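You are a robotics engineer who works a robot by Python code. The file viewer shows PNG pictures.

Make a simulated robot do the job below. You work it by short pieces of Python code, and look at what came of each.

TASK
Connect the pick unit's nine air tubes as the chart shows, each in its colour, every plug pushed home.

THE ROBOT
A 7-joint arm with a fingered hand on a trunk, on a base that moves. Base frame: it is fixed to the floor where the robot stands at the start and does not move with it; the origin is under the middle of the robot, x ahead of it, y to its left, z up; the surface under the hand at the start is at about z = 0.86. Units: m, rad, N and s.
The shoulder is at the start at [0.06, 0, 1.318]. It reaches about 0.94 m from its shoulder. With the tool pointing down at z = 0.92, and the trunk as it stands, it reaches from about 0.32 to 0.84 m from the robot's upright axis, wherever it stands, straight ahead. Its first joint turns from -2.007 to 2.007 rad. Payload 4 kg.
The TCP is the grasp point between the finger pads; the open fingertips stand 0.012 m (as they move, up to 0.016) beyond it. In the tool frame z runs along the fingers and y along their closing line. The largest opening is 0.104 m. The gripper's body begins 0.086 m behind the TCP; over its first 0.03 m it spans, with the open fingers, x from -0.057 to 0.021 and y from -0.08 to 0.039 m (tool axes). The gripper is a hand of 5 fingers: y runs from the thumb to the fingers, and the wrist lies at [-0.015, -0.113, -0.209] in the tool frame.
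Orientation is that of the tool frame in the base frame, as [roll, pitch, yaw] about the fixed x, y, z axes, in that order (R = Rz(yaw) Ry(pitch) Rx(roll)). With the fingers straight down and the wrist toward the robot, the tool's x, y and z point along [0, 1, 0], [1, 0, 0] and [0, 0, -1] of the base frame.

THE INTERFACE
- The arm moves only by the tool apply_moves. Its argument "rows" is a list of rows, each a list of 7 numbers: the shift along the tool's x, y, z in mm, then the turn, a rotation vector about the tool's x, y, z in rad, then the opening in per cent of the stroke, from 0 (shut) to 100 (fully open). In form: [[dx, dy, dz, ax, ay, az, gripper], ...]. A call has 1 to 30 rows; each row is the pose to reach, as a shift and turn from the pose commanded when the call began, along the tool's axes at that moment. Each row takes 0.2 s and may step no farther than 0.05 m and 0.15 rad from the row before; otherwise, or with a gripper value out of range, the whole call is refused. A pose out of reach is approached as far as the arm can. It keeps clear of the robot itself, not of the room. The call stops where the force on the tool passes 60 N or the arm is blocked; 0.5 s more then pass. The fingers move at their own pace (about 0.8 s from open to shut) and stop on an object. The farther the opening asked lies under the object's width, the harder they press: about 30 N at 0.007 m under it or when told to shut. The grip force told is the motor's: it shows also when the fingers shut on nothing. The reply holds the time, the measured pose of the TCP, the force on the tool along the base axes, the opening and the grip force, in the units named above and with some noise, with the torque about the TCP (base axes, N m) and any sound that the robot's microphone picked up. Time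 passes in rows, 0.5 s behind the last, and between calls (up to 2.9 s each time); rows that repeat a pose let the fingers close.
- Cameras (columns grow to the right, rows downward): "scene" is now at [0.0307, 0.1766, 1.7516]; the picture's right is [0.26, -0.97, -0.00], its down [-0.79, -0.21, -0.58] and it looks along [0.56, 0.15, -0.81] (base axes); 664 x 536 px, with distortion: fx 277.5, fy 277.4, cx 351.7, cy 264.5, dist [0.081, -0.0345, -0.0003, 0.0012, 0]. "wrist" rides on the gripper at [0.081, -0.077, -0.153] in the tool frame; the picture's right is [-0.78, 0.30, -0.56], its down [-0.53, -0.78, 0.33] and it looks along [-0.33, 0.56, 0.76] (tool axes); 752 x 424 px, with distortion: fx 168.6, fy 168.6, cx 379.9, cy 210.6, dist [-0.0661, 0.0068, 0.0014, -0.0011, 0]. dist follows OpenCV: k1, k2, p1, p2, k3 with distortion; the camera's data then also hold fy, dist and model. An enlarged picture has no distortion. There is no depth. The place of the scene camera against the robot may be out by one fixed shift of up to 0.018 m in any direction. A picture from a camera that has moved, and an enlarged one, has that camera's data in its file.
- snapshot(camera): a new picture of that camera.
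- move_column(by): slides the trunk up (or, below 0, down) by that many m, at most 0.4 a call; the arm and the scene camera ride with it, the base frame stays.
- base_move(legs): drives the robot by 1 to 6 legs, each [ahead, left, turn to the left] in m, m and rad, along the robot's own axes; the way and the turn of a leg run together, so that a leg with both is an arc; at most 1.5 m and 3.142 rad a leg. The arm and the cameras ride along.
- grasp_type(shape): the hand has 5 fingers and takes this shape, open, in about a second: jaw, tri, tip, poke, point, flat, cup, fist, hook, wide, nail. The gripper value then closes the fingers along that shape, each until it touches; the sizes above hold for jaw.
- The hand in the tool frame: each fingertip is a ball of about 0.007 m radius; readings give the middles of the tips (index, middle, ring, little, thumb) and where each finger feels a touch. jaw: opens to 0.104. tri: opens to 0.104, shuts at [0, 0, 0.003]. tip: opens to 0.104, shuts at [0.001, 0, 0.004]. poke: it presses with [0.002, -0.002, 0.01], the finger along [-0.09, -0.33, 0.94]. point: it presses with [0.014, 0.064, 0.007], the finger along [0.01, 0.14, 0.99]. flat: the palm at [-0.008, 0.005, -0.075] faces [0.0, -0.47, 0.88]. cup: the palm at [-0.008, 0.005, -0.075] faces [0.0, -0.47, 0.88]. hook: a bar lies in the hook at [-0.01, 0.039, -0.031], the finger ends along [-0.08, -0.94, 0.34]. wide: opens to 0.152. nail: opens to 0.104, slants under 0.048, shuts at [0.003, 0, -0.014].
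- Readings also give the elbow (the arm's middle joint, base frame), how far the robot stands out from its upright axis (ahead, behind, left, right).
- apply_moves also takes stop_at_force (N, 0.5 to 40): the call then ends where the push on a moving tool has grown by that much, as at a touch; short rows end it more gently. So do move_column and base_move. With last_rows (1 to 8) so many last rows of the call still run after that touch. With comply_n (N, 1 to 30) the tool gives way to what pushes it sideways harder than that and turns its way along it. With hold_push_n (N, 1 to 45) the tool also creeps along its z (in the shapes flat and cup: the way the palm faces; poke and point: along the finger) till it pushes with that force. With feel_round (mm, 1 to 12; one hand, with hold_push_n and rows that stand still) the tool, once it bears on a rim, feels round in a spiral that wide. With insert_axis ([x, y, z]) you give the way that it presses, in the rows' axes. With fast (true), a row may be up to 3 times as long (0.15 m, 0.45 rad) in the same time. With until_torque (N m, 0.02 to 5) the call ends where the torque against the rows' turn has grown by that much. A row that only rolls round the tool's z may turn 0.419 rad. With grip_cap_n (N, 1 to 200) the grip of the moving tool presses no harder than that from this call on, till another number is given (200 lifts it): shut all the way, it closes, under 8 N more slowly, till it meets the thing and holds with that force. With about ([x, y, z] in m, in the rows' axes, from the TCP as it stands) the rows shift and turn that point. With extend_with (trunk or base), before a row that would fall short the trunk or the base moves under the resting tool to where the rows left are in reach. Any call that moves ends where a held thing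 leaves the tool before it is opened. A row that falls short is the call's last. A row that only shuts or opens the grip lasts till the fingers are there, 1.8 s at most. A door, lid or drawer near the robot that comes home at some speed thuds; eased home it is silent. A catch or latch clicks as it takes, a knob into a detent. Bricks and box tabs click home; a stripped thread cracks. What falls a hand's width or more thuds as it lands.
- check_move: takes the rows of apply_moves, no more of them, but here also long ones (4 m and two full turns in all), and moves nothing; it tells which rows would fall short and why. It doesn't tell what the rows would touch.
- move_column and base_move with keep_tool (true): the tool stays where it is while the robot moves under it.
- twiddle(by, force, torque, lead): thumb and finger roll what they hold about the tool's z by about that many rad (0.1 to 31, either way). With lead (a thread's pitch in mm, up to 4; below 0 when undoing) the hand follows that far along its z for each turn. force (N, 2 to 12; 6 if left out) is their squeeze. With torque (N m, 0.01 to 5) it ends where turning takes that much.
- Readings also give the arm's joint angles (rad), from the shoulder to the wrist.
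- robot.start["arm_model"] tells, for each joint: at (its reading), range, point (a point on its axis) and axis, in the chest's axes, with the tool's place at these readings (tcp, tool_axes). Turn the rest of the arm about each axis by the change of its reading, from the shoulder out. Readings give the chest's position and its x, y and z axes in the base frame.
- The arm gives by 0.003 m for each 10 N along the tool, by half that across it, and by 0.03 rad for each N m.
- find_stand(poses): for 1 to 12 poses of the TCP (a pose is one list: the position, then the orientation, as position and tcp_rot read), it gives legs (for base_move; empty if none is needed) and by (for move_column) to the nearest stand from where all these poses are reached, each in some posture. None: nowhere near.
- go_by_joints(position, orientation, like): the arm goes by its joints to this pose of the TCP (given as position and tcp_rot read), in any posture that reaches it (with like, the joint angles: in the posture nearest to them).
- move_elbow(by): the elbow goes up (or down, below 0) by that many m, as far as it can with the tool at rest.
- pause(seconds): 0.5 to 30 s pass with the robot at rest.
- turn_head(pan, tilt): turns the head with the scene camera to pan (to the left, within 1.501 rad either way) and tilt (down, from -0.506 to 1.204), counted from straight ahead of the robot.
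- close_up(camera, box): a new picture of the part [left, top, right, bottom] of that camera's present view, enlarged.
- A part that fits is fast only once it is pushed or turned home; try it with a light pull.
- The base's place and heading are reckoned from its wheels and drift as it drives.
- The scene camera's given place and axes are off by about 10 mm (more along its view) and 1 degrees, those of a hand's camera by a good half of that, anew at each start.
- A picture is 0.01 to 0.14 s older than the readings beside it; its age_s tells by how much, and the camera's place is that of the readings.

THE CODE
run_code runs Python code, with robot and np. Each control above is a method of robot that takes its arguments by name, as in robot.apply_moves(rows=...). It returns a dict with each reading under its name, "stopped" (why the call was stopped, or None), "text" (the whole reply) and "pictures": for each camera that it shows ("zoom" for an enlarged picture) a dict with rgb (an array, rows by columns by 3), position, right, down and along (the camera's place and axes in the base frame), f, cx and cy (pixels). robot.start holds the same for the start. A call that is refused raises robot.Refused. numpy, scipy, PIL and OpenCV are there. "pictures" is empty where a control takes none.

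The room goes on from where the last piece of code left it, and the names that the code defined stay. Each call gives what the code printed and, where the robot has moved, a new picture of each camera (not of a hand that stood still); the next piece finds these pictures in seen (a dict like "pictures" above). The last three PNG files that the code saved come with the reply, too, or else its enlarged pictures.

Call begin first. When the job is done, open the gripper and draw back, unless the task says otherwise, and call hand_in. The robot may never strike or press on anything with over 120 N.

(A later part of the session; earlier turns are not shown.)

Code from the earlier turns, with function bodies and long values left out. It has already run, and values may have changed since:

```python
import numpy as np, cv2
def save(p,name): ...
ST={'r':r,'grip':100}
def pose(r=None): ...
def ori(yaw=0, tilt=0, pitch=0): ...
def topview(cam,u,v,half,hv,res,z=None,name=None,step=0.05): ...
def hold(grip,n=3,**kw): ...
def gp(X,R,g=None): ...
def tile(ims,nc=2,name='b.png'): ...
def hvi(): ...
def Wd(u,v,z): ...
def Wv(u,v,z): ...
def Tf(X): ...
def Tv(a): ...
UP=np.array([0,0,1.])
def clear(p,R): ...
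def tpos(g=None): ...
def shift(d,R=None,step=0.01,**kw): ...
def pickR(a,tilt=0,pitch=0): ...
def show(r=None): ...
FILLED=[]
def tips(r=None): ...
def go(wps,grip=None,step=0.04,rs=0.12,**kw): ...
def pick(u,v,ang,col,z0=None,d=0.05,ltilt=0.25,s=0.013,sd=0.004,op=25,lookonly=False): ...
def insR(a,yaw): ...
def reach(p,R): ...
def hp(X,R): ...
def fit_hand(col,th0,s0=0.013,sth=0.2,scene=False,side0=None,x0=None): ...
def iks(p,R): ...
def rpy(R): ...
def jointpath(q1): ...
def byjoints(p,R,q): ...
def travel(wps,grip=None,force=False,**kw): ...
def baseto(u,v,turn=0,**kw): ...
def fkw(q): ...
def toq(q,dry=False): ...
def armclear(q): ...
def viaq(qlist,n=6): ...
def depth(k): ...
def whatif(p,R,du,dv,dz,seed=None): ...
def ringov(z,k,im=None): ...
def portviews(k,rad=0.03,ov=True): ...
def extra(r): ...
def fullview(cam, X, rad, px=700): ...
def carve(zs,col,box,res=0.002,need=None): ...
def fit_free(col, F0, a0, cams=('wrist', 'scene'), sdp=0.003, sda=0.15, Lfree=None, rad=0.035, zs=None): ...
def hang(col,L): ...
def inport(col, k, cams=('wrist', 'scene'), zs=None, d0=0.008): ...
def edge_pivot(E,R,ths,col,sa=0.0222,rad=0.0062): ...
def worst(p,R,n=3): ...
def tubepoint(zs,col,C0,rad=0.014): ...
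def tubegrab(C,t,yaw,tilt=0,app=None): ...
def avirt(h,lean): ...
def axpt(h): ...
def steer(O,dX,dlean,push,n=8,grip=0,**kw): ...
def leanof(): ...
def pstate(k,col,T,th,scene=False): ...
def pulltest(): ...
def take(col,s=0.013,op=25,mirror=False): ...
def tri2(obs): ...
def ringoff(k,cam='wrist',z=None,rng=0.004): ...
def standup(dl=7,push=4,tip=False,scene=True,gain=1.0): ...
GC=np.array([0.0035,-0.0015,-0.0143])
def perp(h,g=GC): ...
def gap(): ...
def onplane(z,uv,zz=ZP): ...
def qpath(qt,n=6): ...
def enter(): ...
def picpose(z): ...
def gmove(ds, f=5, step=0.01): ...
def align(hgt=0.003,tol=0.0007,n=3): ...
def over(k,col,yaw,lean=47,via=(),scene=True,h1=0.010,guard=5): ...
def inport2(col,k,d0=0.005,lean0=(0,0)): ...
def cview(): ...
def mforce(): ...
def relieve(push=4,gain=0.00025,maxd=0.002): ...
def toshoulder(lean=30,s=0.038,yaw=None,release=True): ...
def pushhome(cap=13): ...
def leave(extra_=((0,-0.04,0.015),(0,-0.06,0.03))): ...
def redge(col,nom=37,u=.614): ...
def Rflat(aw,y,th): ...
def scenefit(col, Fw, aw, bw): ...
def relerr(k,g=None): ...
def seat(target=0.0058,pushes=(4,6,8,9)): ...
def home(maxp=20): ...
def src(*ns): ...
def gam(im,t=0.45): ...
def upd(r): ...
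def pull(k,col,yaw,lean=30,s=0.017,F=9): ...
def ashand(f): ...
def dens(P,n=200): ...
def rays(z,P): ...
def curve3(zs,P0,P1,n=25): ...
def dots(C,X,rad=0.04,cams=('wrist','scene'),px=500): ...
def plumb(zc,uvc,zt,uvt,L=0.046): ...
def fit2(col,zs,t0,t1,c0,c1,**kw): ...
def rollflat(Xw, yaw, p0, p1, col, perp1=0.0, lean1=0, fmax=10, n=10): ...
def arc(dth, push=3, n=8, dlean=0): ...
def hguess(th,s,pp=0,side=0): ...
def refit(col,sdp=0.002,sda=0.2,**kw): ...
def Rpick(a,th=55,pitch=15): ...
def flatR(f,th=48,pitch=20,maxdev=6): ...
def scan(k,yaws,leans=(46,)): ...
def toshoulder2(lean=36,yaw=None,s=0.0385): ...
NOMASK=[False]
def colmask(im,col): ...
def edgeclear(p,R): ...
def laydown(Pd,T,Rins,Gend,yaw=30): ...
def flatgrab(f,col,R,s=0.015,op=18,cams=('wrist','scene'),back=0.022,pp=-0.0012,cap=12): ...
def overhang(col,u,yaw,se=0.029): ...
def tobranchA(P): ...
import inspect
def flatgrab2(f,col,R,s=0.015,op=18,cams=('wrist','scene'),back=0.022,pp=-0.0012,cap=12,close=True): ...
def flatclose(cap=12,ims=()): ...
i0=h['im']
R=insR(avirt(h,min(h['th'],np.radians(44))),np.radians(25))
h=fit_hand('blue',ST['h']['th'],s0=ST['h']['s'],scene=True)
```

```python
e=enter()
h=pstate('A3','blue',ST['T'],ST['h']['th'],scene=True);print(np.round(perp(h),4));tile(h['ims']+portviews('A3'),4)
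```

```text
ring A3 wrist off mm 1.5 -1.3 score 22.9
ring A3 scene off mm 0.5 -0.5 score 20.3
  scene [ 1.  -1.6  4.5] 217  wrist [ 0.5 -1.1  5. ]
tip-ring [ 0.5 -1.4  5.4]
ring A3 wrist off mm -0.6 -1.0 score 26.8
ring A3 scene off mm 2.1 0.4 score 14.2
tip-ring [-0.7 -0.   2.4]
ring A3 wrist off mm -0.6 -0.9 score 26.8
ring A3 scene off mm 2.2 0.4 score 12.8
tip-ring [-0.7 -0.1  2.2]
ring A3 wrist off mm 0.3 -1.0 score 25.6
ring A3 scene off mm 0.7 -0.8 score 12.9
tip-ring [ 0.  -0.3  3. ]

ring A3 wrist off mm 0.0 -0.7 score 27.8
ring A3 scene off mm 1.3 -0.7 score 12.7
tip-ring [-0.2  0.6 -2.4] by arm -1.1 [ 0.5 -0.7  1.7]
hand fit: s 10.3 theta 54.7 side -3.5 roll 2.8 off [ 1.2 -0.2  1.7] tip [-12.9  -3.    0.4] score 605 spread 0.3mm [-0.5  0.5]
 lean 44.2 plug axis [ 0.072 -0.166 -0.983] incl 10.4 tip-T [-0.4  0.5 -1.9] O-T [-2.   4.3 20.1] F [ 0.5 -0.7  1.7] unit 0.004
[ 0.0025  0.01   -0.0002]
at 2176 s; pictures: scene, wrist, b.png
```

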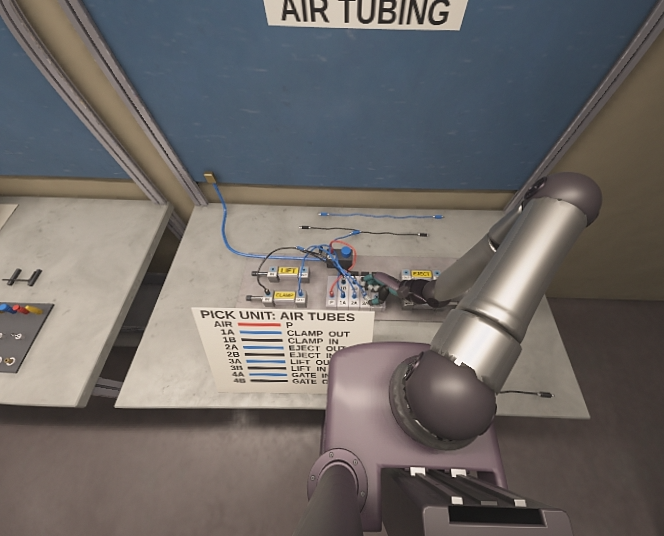

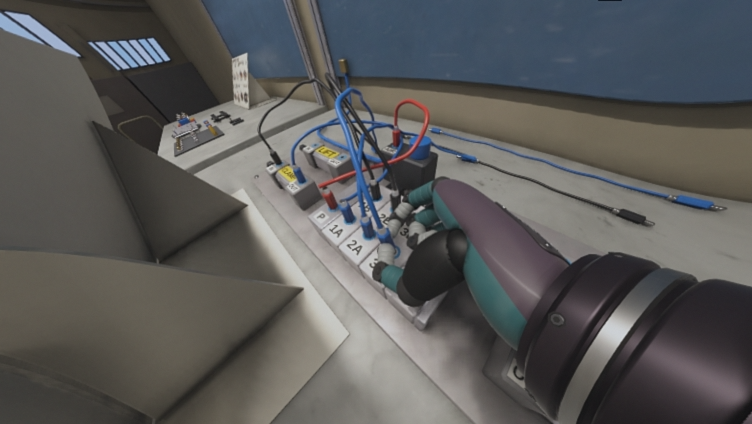

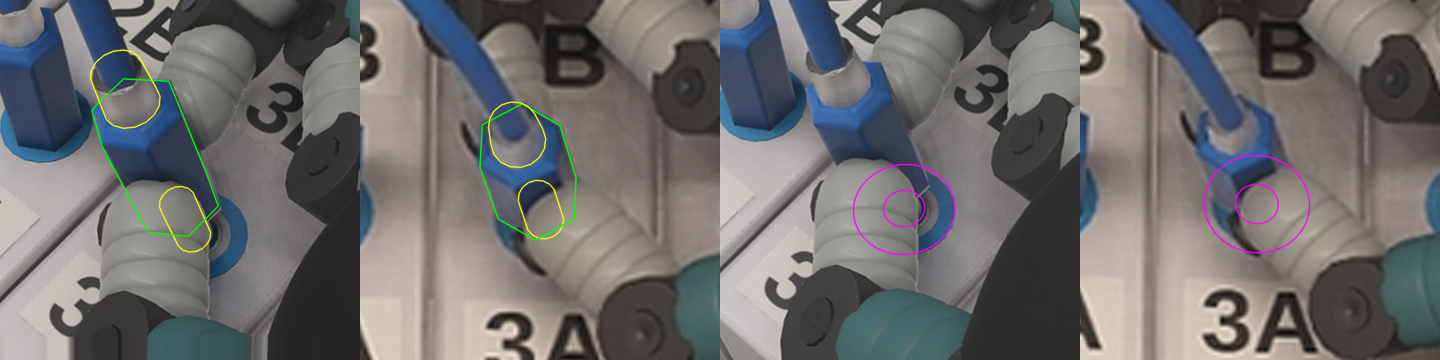

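```python
h=standup(dl=3,push=3.5,gain=.85);print(np.round(perp(h),4),gap());tile(h['ims']+portviews('A3'),4)
```

```text
steer [ 1.7 -3.6  0. ]
None []
hand fit: s 10.4 theta 45.0 side -1.6 roll -1.0 off [ 1.8 -0.2  1.8] tip [-9.9 -1.6  2.9] score 594 spread 0.2mm [-0.4  0. ]
 lean 41.2 plug axis [ 0.056 -0.046 -0.997] incl 4.2 tip-T [ 1.8  1.7 -3.3] O-T [ 0.6  2.8 19. ] F [-1.7  1.7  4.2] unit 0.006
[0.0027 0.0097 0.0005] 21.684326136636113
at 2178 s; pictures: scene, wrist, b.png
```

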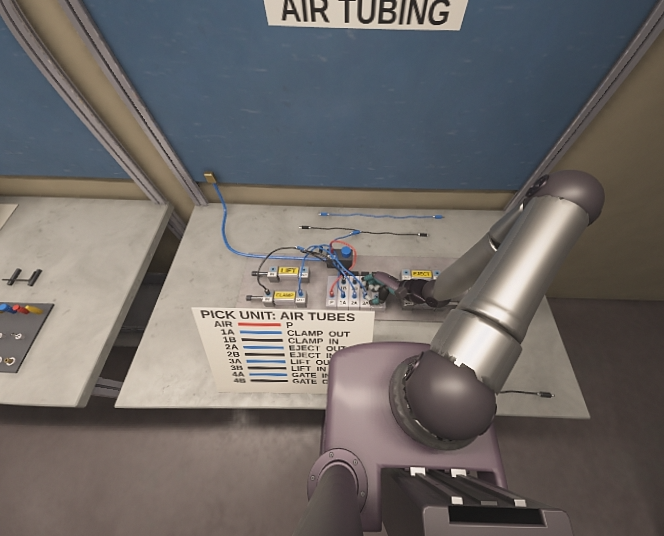

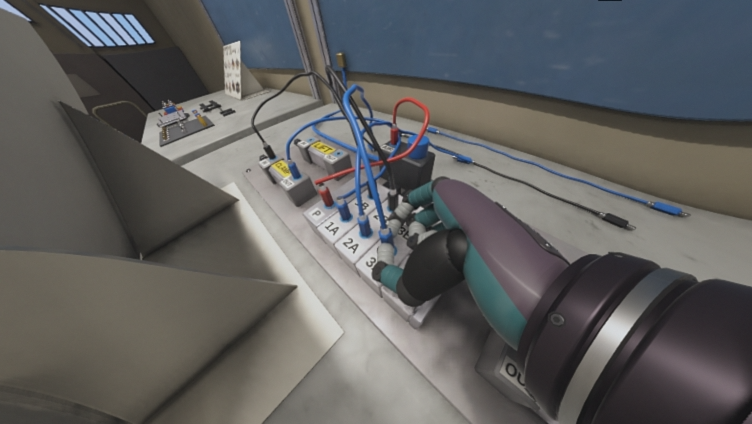

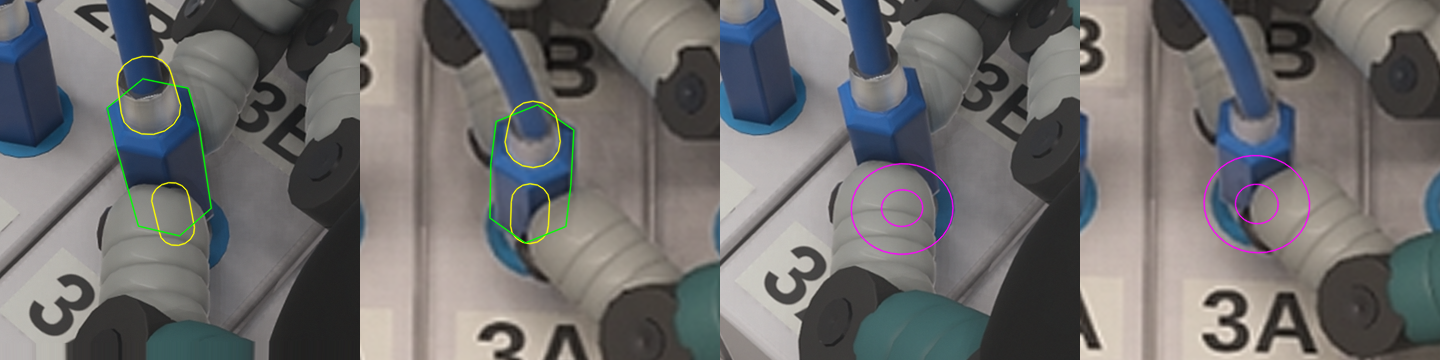

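```python
h=seat(target=.0075,pushes=(5,7,8,9));tile(h['ims']+portviews('A3'),4)
```

```text
5 tip-T [ 1.9  1.7 -3.6] F [-1.7  2.5  4.1] gap 21.5 gf 19.6
7 tip-T [ 1.7  1.  -5.6] F [-1.4  2.3  3.6] gap 21.0 gf 19.1
8 tip-T [ 1.  -0.3 -5.3] F [-0.7  2.5  4.4] gap 20.5 gf 19.0
9 tip-T [ 1.2  0.9 -6.4] F [-1.1  2.4  7.1] gap 20.1 gf 19.3
hand fit: s 10.0 theta 43.4 side -3.8 roll -2.2 off [1.5 0.3 1.4] tip [-9.8 -2.3  3.1] score 641 spread 0.1mm [-0.4  1.1]
 lean 41.2 plug axis [ 0.009 -0.037 -0.999] incl 2.2 tip-T [ 0.5  0.8 -6.5] O-T [ 0.3  1.6 15.5] F [-1.2  3.4  6.5] unit 0.002
[0.0023 0.0098 0.0006]
at 2181 s; pictures: scene, wrist, b.png
```

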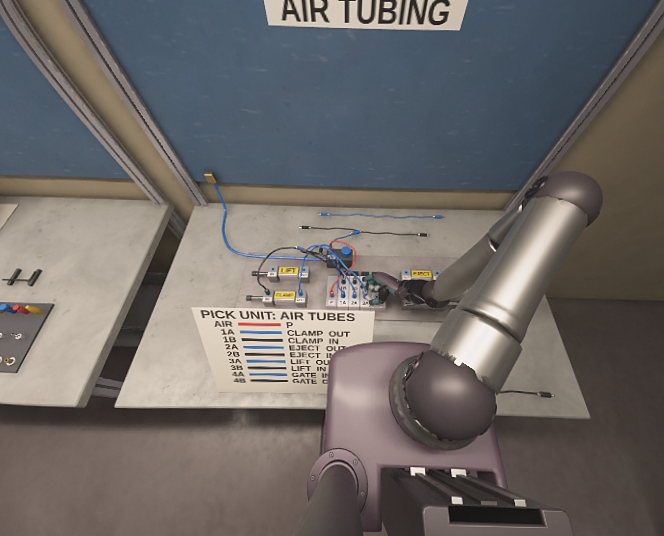

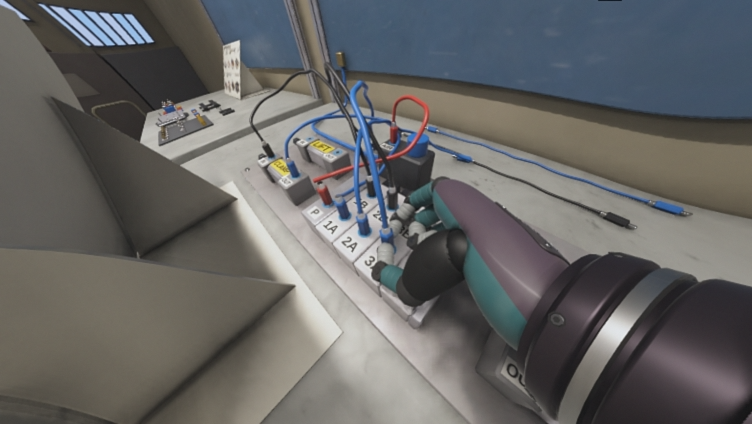

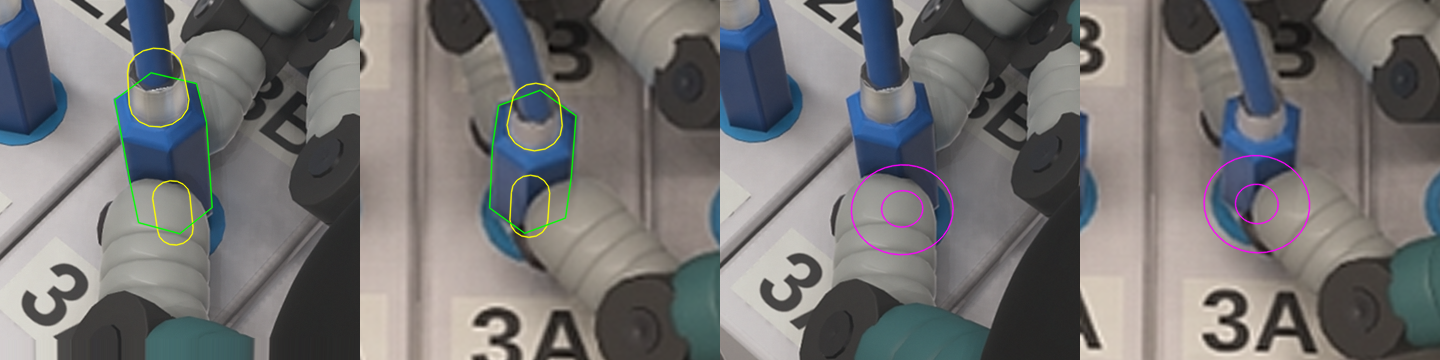

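```python
f=mforce();r=steer(axpt(ST['h']),np.array([f[0],f[1],0])*0.0002,0,8,n=3);print(Tv(mforce()).round(1),gap(),(Tv(tpos(ST['h']['tip'])-ST['T'])*1000).round(1))
f=toshoulder2(lean=35,yaw=25);print(f['d'])
```

```text
[-1.   1.2  8.1] 20.087060511682637 [ 0.5  0.9 -6.6]
A3 depth 6.4 mm, top leans u -1.1 v 2.4 deg, roll 7, off [ 0. -0.] score 720
{'chart': 0.025, 'wall': 0.351, 'table': 0.091, 'unit': 0.035, 'plugs': 0.016}
A3 depth 7.5 mm, top leans u -0.4 v 2.1 deg, roll 4, off [ 0.1 -0. ] score 464
corr [ 0.6  0.5 -1.3]
0.007533047457128382
at 2189 s; pictures: scene, wrist, a.png
```

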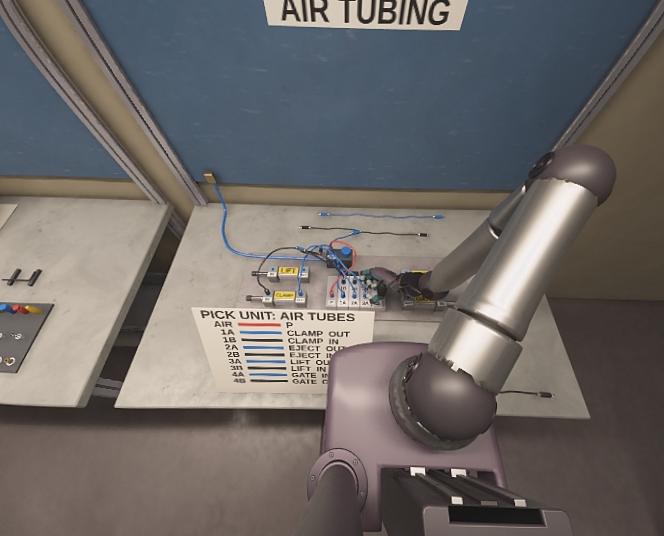

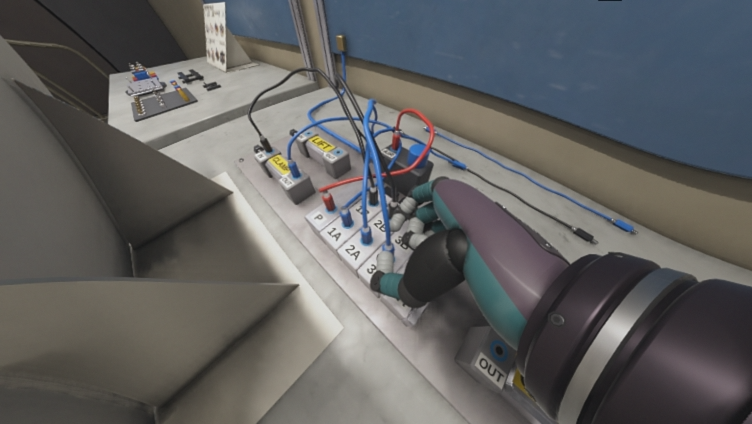

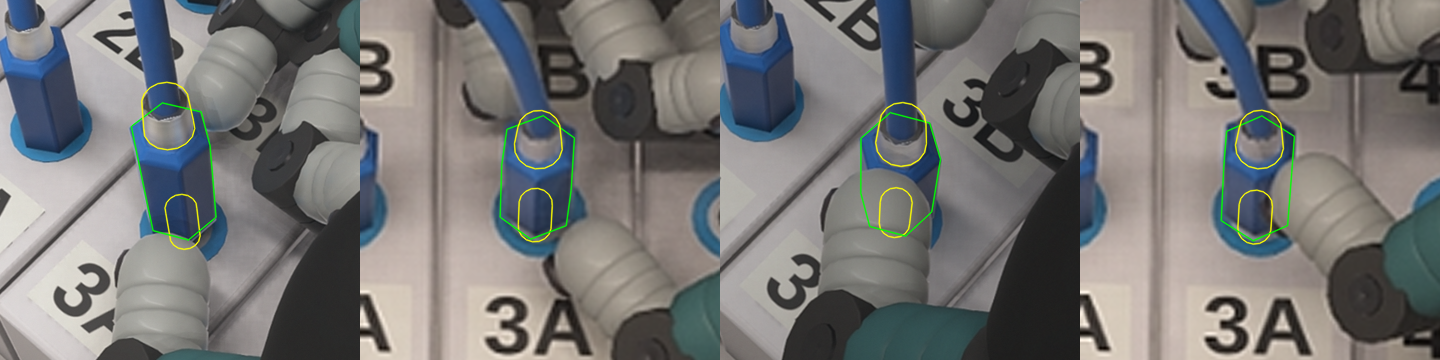

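```python
ok=pushhome();print(ok)
```

```text
w 0.0 gf 13.0 F [1.3, -1.3, 0.4] i [4.7, 4.2, -13.2] t [3.0, -10.7, -14.9] touch None None 
gap 15.092713473726318
4 None [] gap 15.1 [ 1.8  1.4 41. ] [0.9 0.5 3.4]
8 None [] gap 14.8 [ 0.6  1.6 39.7] [-0.7 -0.4  6.6]
12 None [] gap 15.2 [ 0.7  2.8 38.6] [-0.4  0.3  9.1]
15 None [] gap 15.2 [ 1.   1.  38.5] [-0.2  0.8 11.7]
  !! 2196.2 heard: snap
18 None ['heard: snap'] gap 15.2 [ 3.1  0.8 34.9] [0.6 0.4 9.9]
w 0.0 gf 13.4 F [0.3, 0.7, 9.9] i [5.2, 3.9, -14.4] t [2.8, -10.9, -16.7] touch None [-0.3, -7.7, -7.5] 
True
at 2196 s; pictures: scene, wrist, b.png
```

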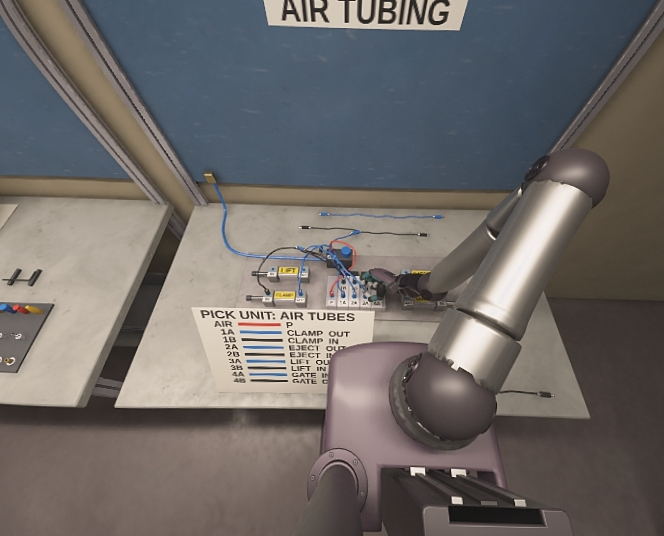

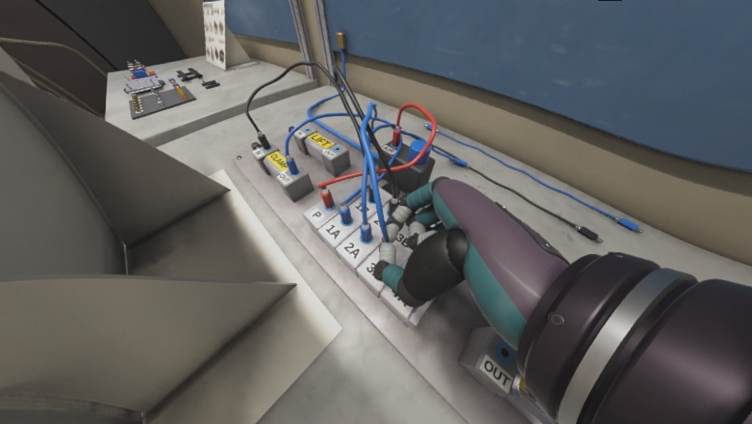

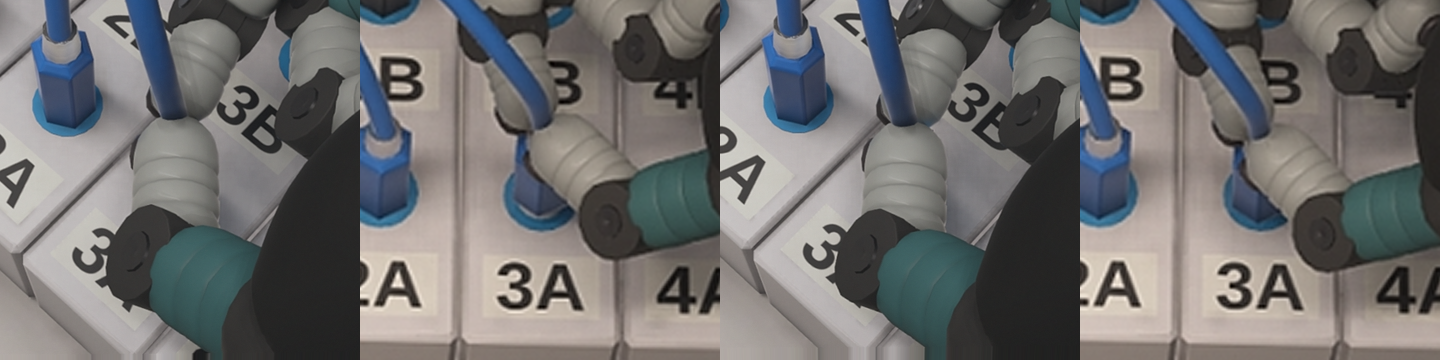

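```python
leave(extra_=((.01,-.04,.01),(.01,-.05,.04),(0,-.03,.08)))
print(FILLED)
z=fullview('scene',Wd(.68,.15,.9),0.28);save(gam(z['rgb']) if False else z['rgb'],'a.png')
z2=fullview('wrist',Wd(.65,.17,.94),0.2);save(z2['rgb'],'b.png')
```

```text
G [ 0.5828 -0.0499  1.0836] F [-0.2, -0.8, -0.2] elbow [ 0.433 -0.149  1.564] arm-chart 0.224 q [0.656, 0.759, 0.035, 2.042, -1.993, -0.932, 1.288] 
['AIR', 'P', 'CO', 'A1', 'CI', 'B1', 'A2', 'B2', 'A3']
at 2210 s; pictures: scene, wrist, a.png, b.png
```

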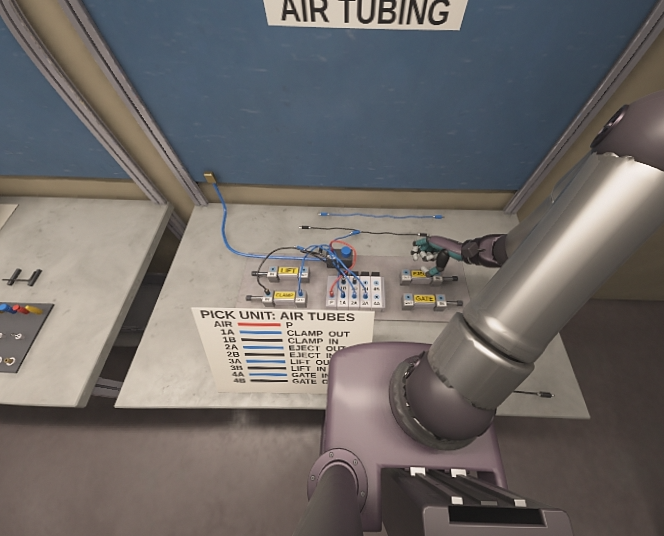

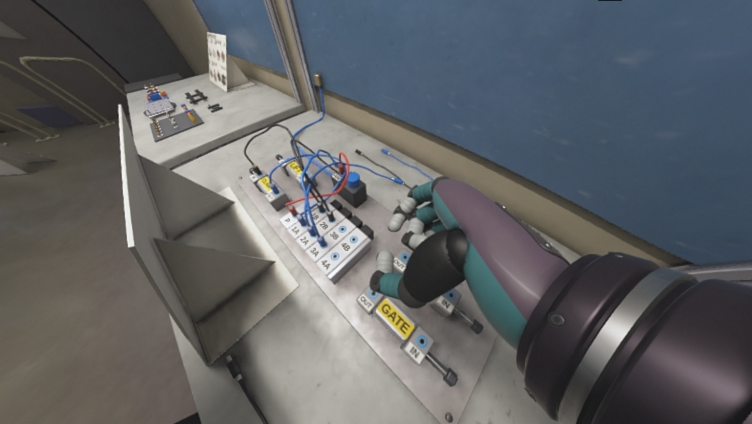

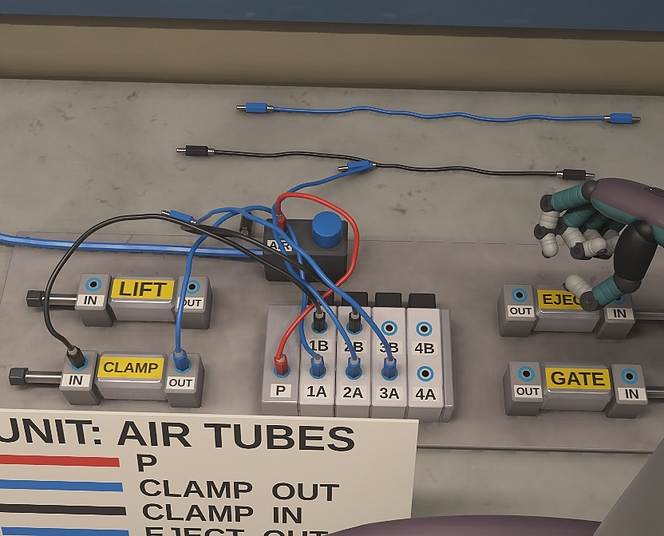

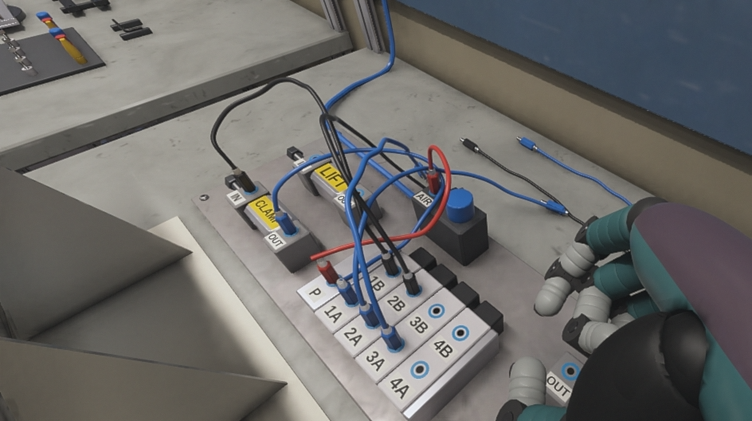

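```python
q0=np.array(ST['r']['joint angles'])
def best(P):
    S=iks(*P);S=[q for q in S]
    return [np.round(q,2).tolist() for q in sorted(S,key=lambda q:np.linalg.norm(q-q0))[:2]]
print('pick',best(gp(Wd(.29,-.40,.866),pickR(Wv(0,-1,0)))))
for u,yaw in ((.36,10),(.42,15),(.48,20)):
    a=Wv(np.sin(np.radians(yaw)),-np.cos(np.radians(yaw)),-0.14);a/=np.linalg.norm(a)
    y=np.cross(UP,a);y/=np.linalg.norm(y);up=np.cross(a,y)
    print(u,'over',best(gp(Wd(u,-.535,.866),ori(np.radians(yaw),0.05))))
    for p in (20,-20):
        R=Rflat(a,np.cos(np.radians(p))*y-np.sin(np.radians(p))*up,np.radians(46));P=gp(Wd(u,-.535,.861),R,GC)
        print('  ',p,best(P),round(reach(*P),3),clear(*P))
z=fullview('scene',Wd(.3,-.25,.87),0.25);save(z['rgb'],'a.png')
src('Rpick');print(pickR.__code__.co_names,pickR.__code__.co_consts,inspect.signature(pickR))
```

```text
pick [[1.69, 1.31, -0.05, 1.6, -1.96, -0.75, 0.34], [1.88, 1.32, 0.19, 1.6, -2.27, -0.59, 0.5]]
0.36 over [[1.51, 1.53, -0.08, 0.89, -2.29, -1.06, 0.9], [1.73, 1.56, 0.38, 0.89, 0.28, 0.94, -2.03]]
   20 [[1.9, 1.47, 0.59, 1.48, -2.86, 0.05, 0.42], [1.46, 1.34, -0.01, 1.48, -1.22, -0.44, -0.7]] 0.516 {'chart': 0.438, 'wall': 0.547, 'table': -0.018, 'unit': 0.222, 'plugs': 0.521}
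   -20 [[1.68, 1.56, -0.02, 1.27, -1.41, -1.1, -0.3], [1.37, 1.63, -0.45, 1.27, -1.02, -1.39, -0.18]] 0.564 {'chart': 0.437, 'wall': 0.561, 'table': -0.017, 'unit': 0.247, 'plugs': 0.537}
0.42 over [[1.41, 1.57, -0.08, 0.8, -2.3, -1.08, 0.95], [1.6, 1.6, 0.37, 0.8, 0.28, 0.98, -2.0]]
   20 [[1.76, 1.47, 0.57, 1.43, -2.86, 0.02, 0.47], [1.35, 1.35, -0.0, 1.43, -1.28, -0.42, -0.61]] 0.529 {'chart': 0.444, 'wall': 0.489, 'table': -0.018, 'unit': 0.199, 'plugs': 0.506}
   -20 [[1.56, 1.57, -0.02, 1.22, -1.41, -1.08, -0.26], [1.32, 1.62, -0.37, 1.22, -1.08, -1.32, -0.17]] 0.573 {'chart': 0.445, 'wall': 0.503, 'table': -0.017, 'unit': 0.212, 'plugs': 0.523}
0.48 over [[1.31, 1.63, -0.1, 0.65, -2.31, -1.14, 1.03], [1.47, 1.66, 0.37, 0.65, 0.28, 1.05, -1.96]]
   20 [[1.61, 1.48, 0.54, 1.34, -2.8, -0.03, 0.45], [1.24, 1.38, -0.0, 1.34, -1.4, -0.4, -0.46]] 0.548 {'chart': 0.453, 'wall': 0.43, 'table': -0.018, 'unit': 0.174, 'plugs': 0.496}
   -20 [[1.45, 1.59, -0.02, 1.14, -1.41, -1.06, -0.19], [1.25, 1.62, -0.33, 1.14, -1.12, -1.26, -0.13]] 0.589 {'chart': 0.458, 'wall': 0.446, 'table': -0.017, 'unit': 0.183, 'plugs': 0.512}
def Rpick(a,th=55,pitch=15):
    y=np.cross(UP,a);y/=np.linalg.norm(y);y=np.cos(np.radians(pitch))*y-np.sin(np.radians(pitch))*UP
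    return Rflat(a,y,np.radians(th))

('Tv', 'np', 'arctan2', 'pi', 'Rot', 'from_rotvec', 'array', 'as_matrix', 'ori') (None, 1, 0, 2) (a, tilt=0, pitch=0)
at 2210 s; pictures: a.png
```

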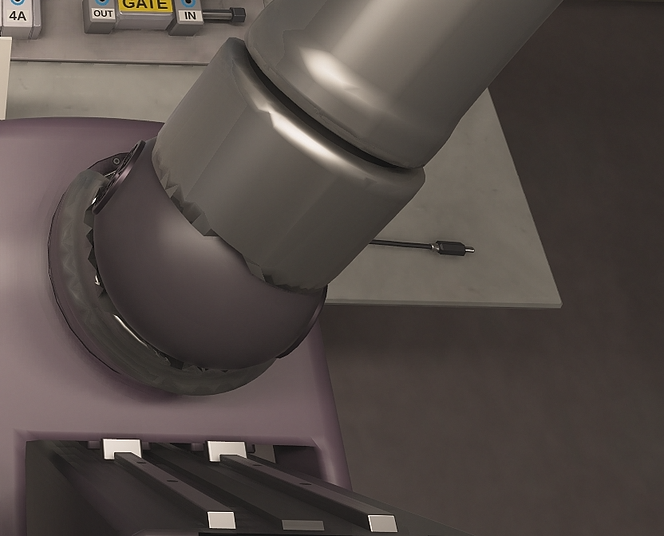

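```python
im,back=topview('scene',.82,.05,.16,.42,.0006,name='a.png')
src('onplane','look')
```

```text
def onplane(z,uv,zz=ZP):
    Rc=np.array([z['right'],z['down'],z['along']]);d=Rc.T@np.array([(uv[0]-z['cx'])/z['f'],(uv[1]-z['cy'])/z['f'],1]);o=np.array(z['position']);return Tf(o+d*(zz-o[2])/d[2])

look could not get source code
at 2210 s; pictures: a.png
```

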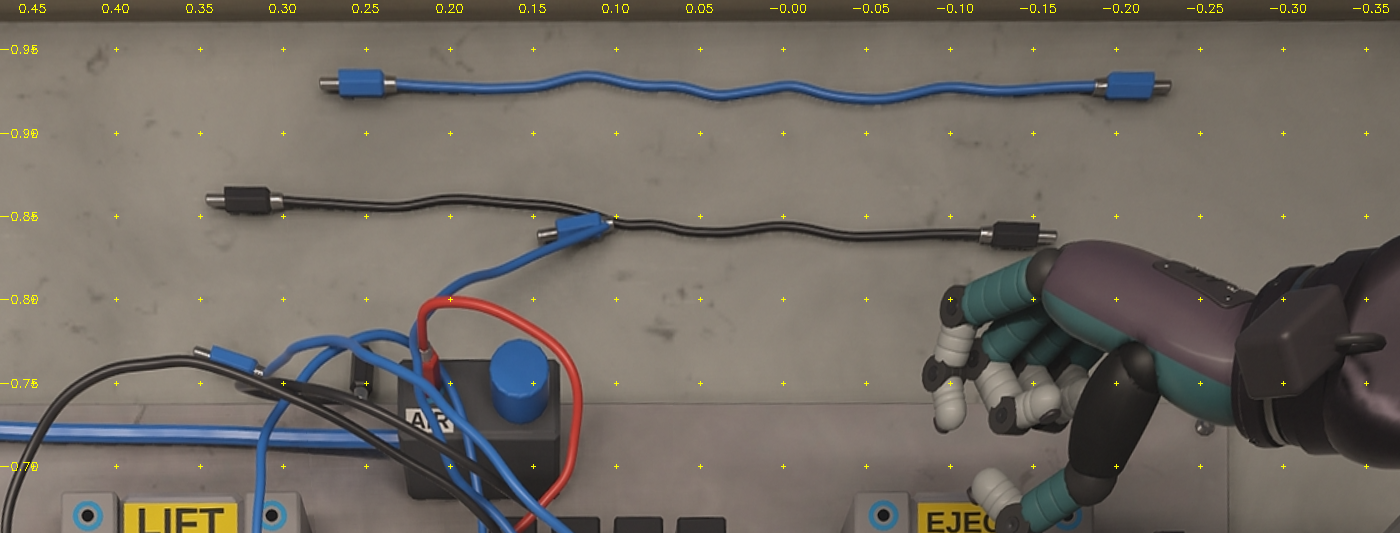

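```python
print('reach %.3f'%reach(*gp(Wd(.838,-.14,.866),pickR(Wv(0,-1,0)))))
pick(.838,-.14,-90,'black',lookonly=True,sd=.006)
```

```text
reach 0.566
fit mid [ 0.8391 -0.1382  0.866 ] ang -90.8 el 0.0 score 0.87 372
at 2214 s; pictures: scene, wrist, b.png
```

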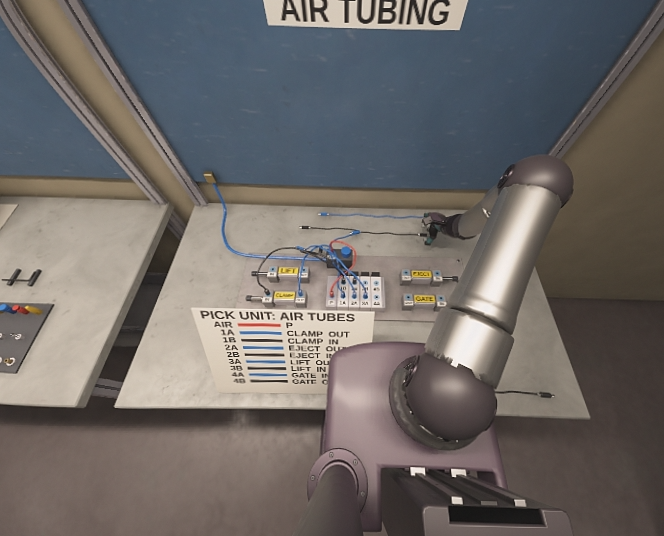

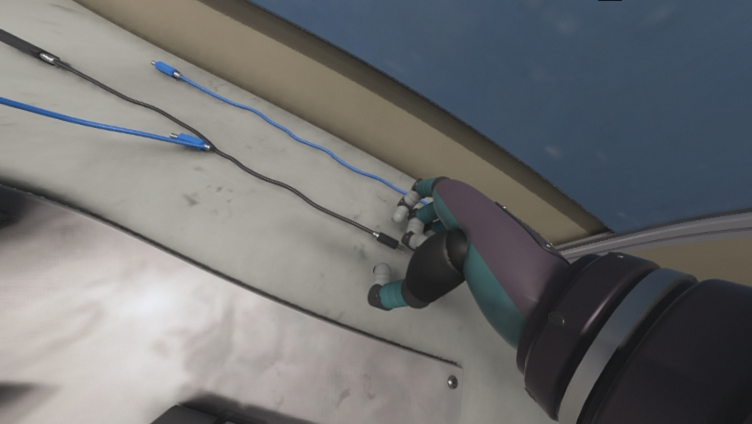

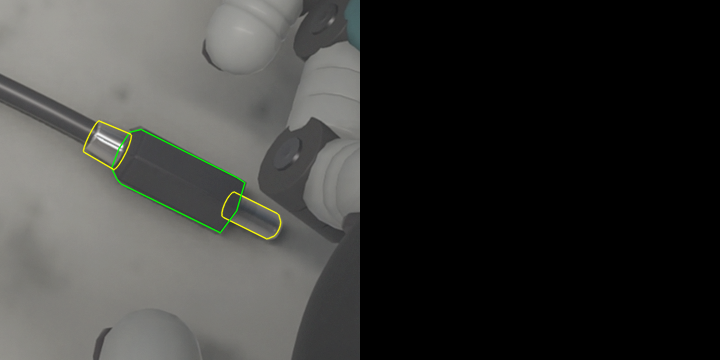

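```python
take('black');h=ST['h'];print(np.round(perp(h),4));O=axpt(h)
wp=[gp(Wd(.85,-.16,.885),ori(0),O),gp(Wd(.85,-.27,.885),ori(np.radians(-5)),O),gp(Wd(.80,-.38,.885),ori(np.radians(-15)),O),gp(Wd(.69,-.47,.88),ori(np.radians(-18)),O),gp(Wd(.675,-.53,.877),ori(np.radians(-13)),O)]
print([round(reach(*p),3) for p in wp])
travel(wp,step=0.02,stop_at_force=4);tips();show()
h=fit_hand('black',h['th'],s0=h['s']);ST['h']=h;tile([h['im'],hvi()],4)
```

```text
w 0.0089 gf 5.6 F [0.1, -0.4, 2.4] i [4.1, 10.0, -14.0] t [2.3, -13.9, -14.7] touch [5.5, 8.1, -11.8] [2.8, -8.5, -13.1] 
G-C [-0.4 -1.   0.8]
w 0.0064 gf 4.1 F [-0.4, 0.2, -0.7] i [3.6, 8.8, -13.0] t [2.5, -12.6, -14.7] touch [2.3, 3.9, -9.8] [3.0, -7.1, -11.9] 
w 0.005 gf 8.1 F [0.0, 0.2, 0.0] i [3.6, 8.8, -13.0] t [2.8, -12.6, -13.5] touch [1.2, 4.2, -9.2] [3.6, -7.6, -9.2] 
hand fit: s 12.5 theta 99.5 side -1.8 roll 30.3 off [-0.8 -0.7  5. ] tip [-21.8  -3.4 -12.3] score 501 spread 0.0mm 
[ 0.0061  0.0127 -0.0011]
[np.float64(0.572), np.float64(0.61), np.float64(0.619), np.float64(0.607), np.float64(0.653)]
w 0.0051 gf 7.5 F [0.5, 0.6, -0.2] i [4.1, 7.5, -12.8] t [2.6, -12.7, -14.2] touch [0.6, 2.3, -9.2] [3.9, -8.0, -9.4] 
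G [ 0.675  -0.5294  0.8842] F [0.5, 0.6, -0.2] elbow [ 0.457 -0.281  1.314] arm-chart 0.221 q [0.916, 1.571, -0.26, 0.763, -1.85, -0.639, 1.494] 
hand fit: s 11.8 theta 99.9 side -3.9 roll 28.0 off [-0.6 -0.7  3.9] tip [-20.7  -4.9 -13.6] score 434 spread 0.2mm
at 2247 s; pictures: scene, wrist, b.png
```

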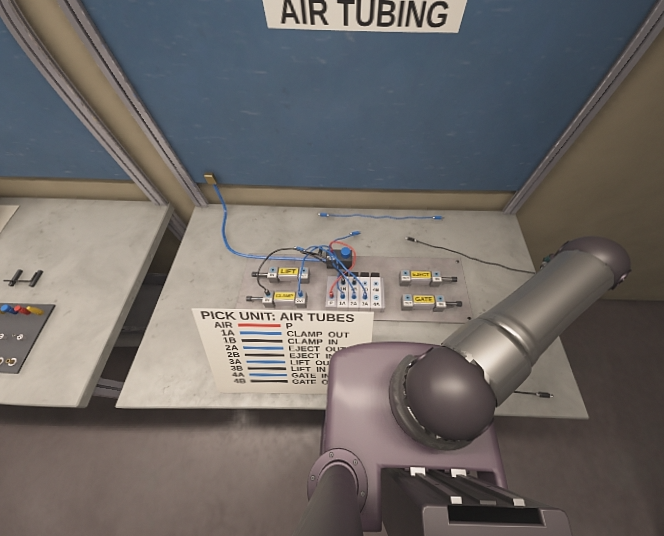

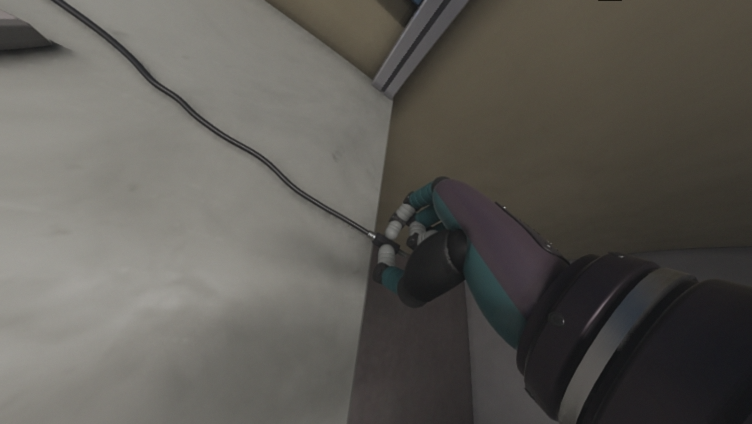

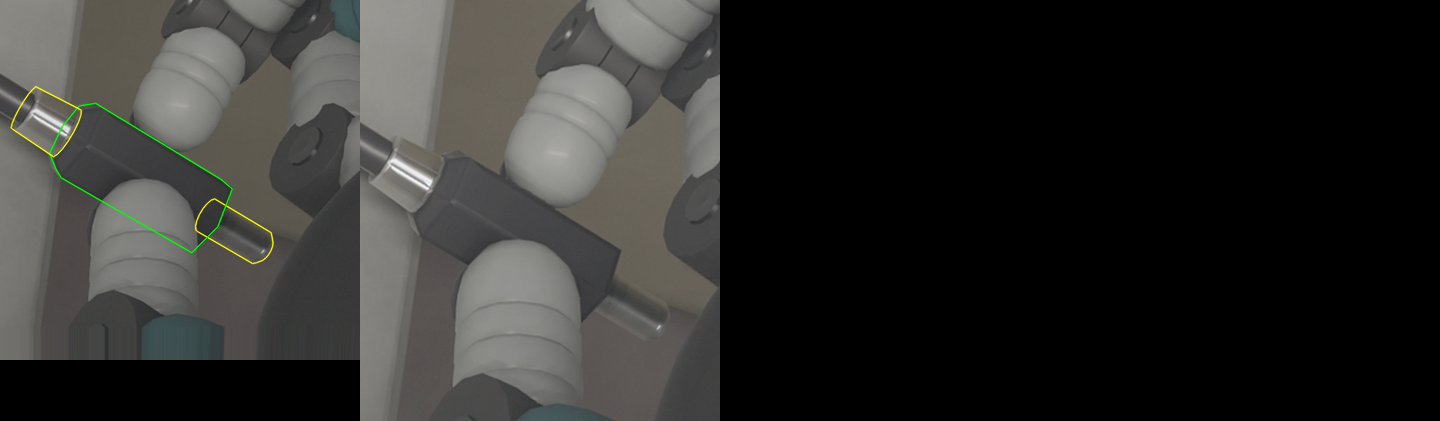

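```python
FP=overhang('black',.675,-16)
for p in (20,-20):
    R=flatR(FP,44,p,maxdev=8);X=FP['Fw']-.015*FP['aw'];print(p,edgeclear(*gp(X,R,GC)),'reach %.3f'%reach(*gp(X,R,GC)))
```

```text
stopped in row 6: th [-0.  -0.2  1.9]
free fit: tip [ 0.6715 -0.5655  0.8549] axis [-0.3  -0.95 -0.11] Lfree 43.1 score 189 spread 0.6
F [ 0.675  -0.5541  0.8563] a [-0.296 -0.948 -0.113] b [-0.51  0.06  0.86]
flat pitch 30, used 22
20 [(4, 0.0056), (3, 0.0069)] reach 0.652
flat pitch -30, used -22
-20 [(24, -0.0073), (6, -0.0073)] reach 0.605
at 2255 s; pictures: scene, wrist, b.png
```

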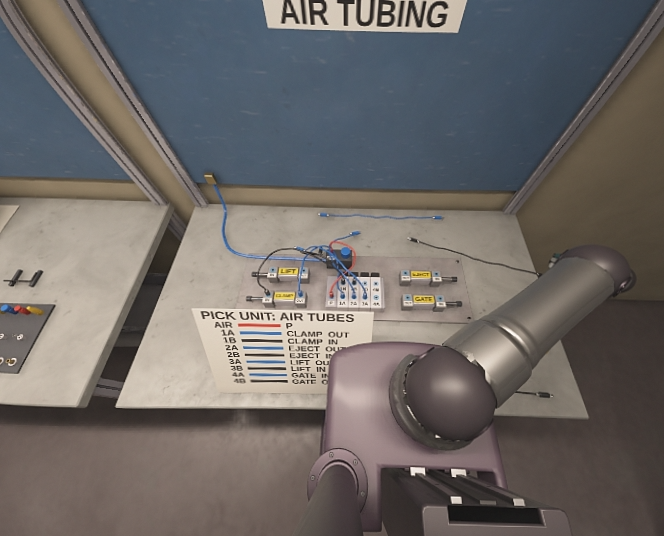

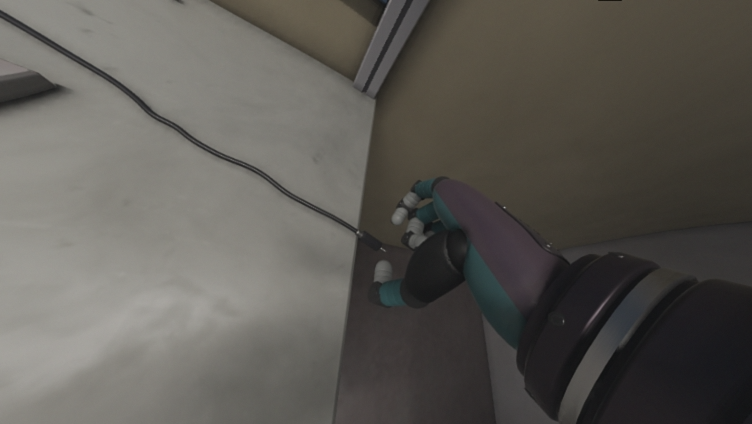

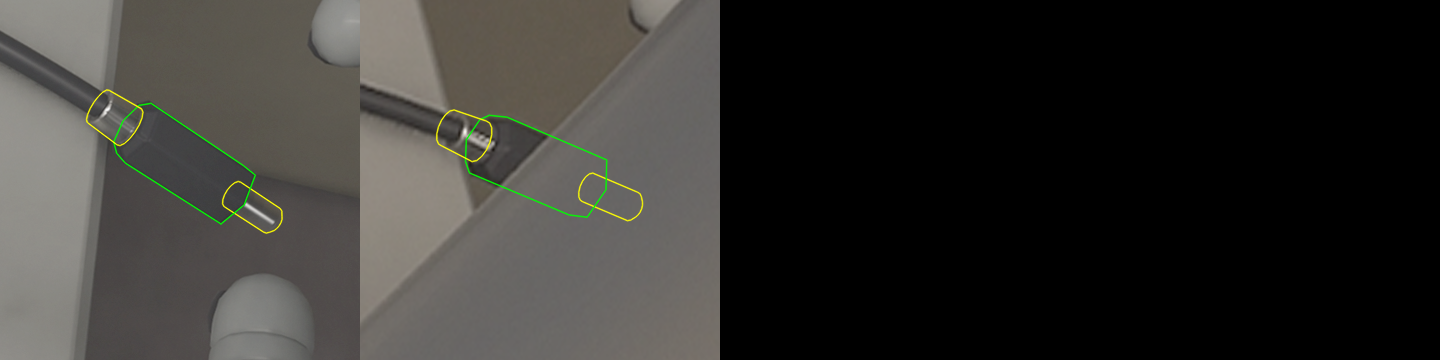

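```python
R=flatR(FP,44,20,maxdev=8)
gmove([(0,0,0.03)],f=4)
travel([gp(FP['Fw']-.015*FP['aw']+[0,0,.05],R,GC)],grip=20)
NOMASK[0]=True
try:
    FP=fit_free('black',FP['Fw'],FP['aw'],sdp=0.0015,sda=0.05);print('F',Tf(FP['Fw']),'a',Tv(FP['aw']).round(3));tile(FP['ims'],4,'a.png')
    R=flatR(FP,44,20,maxdev=8)
    flatgrab2(FP,'black',R,s=.0155,pp=-.001,close=False)
finally: NOMASK[0]=False
```

```text
flat pitch 30, used 22
free fit: tip [ 0.6718 -0.5668  0.8525] axis [-0.28 -0.95 -0.14] Lfree 49.9 score 477 spread 0.1
F [ 0.6752 -0.5554  0.8542] a [-0.283 -0.948 -0.145]
flat pitch 29, used 21
{'chart': 0.497, 'wall': 0.221, 'table': -0.024, 'unit': 0.105, 'plugs': 0.442} reach 0.653
G [ 0.6885 -0.547   0.8752] F [0.1, 0.6, -0.1] elbow [ 0.547 -0.169  1.266] arm-chart 0.178 q [0.497, 1.71, -0.843, 0.75, -2.128, -0.36, 1.955] 
free fit: tip [ 0.6738 -0.567   0.8521] axis [-0.23 -0.96 -0.17] Lfree 10.3 score 208 spread 0.2
moved [0.7 0.  0.3]
G-X [-0.   0.2 -0.2]
G [ 0.6816 -0.5415  0.8555] F [0.0, -1.7, 1.3] elbow [ 0.546 -0.168  1.254] arm-chart 0.174 q [0.497, 1.745, -0.841, 0.745, -2.107, -0.335, 1.953]
at 2266 s; pictures: scene, wrist, a.png, b.png
```

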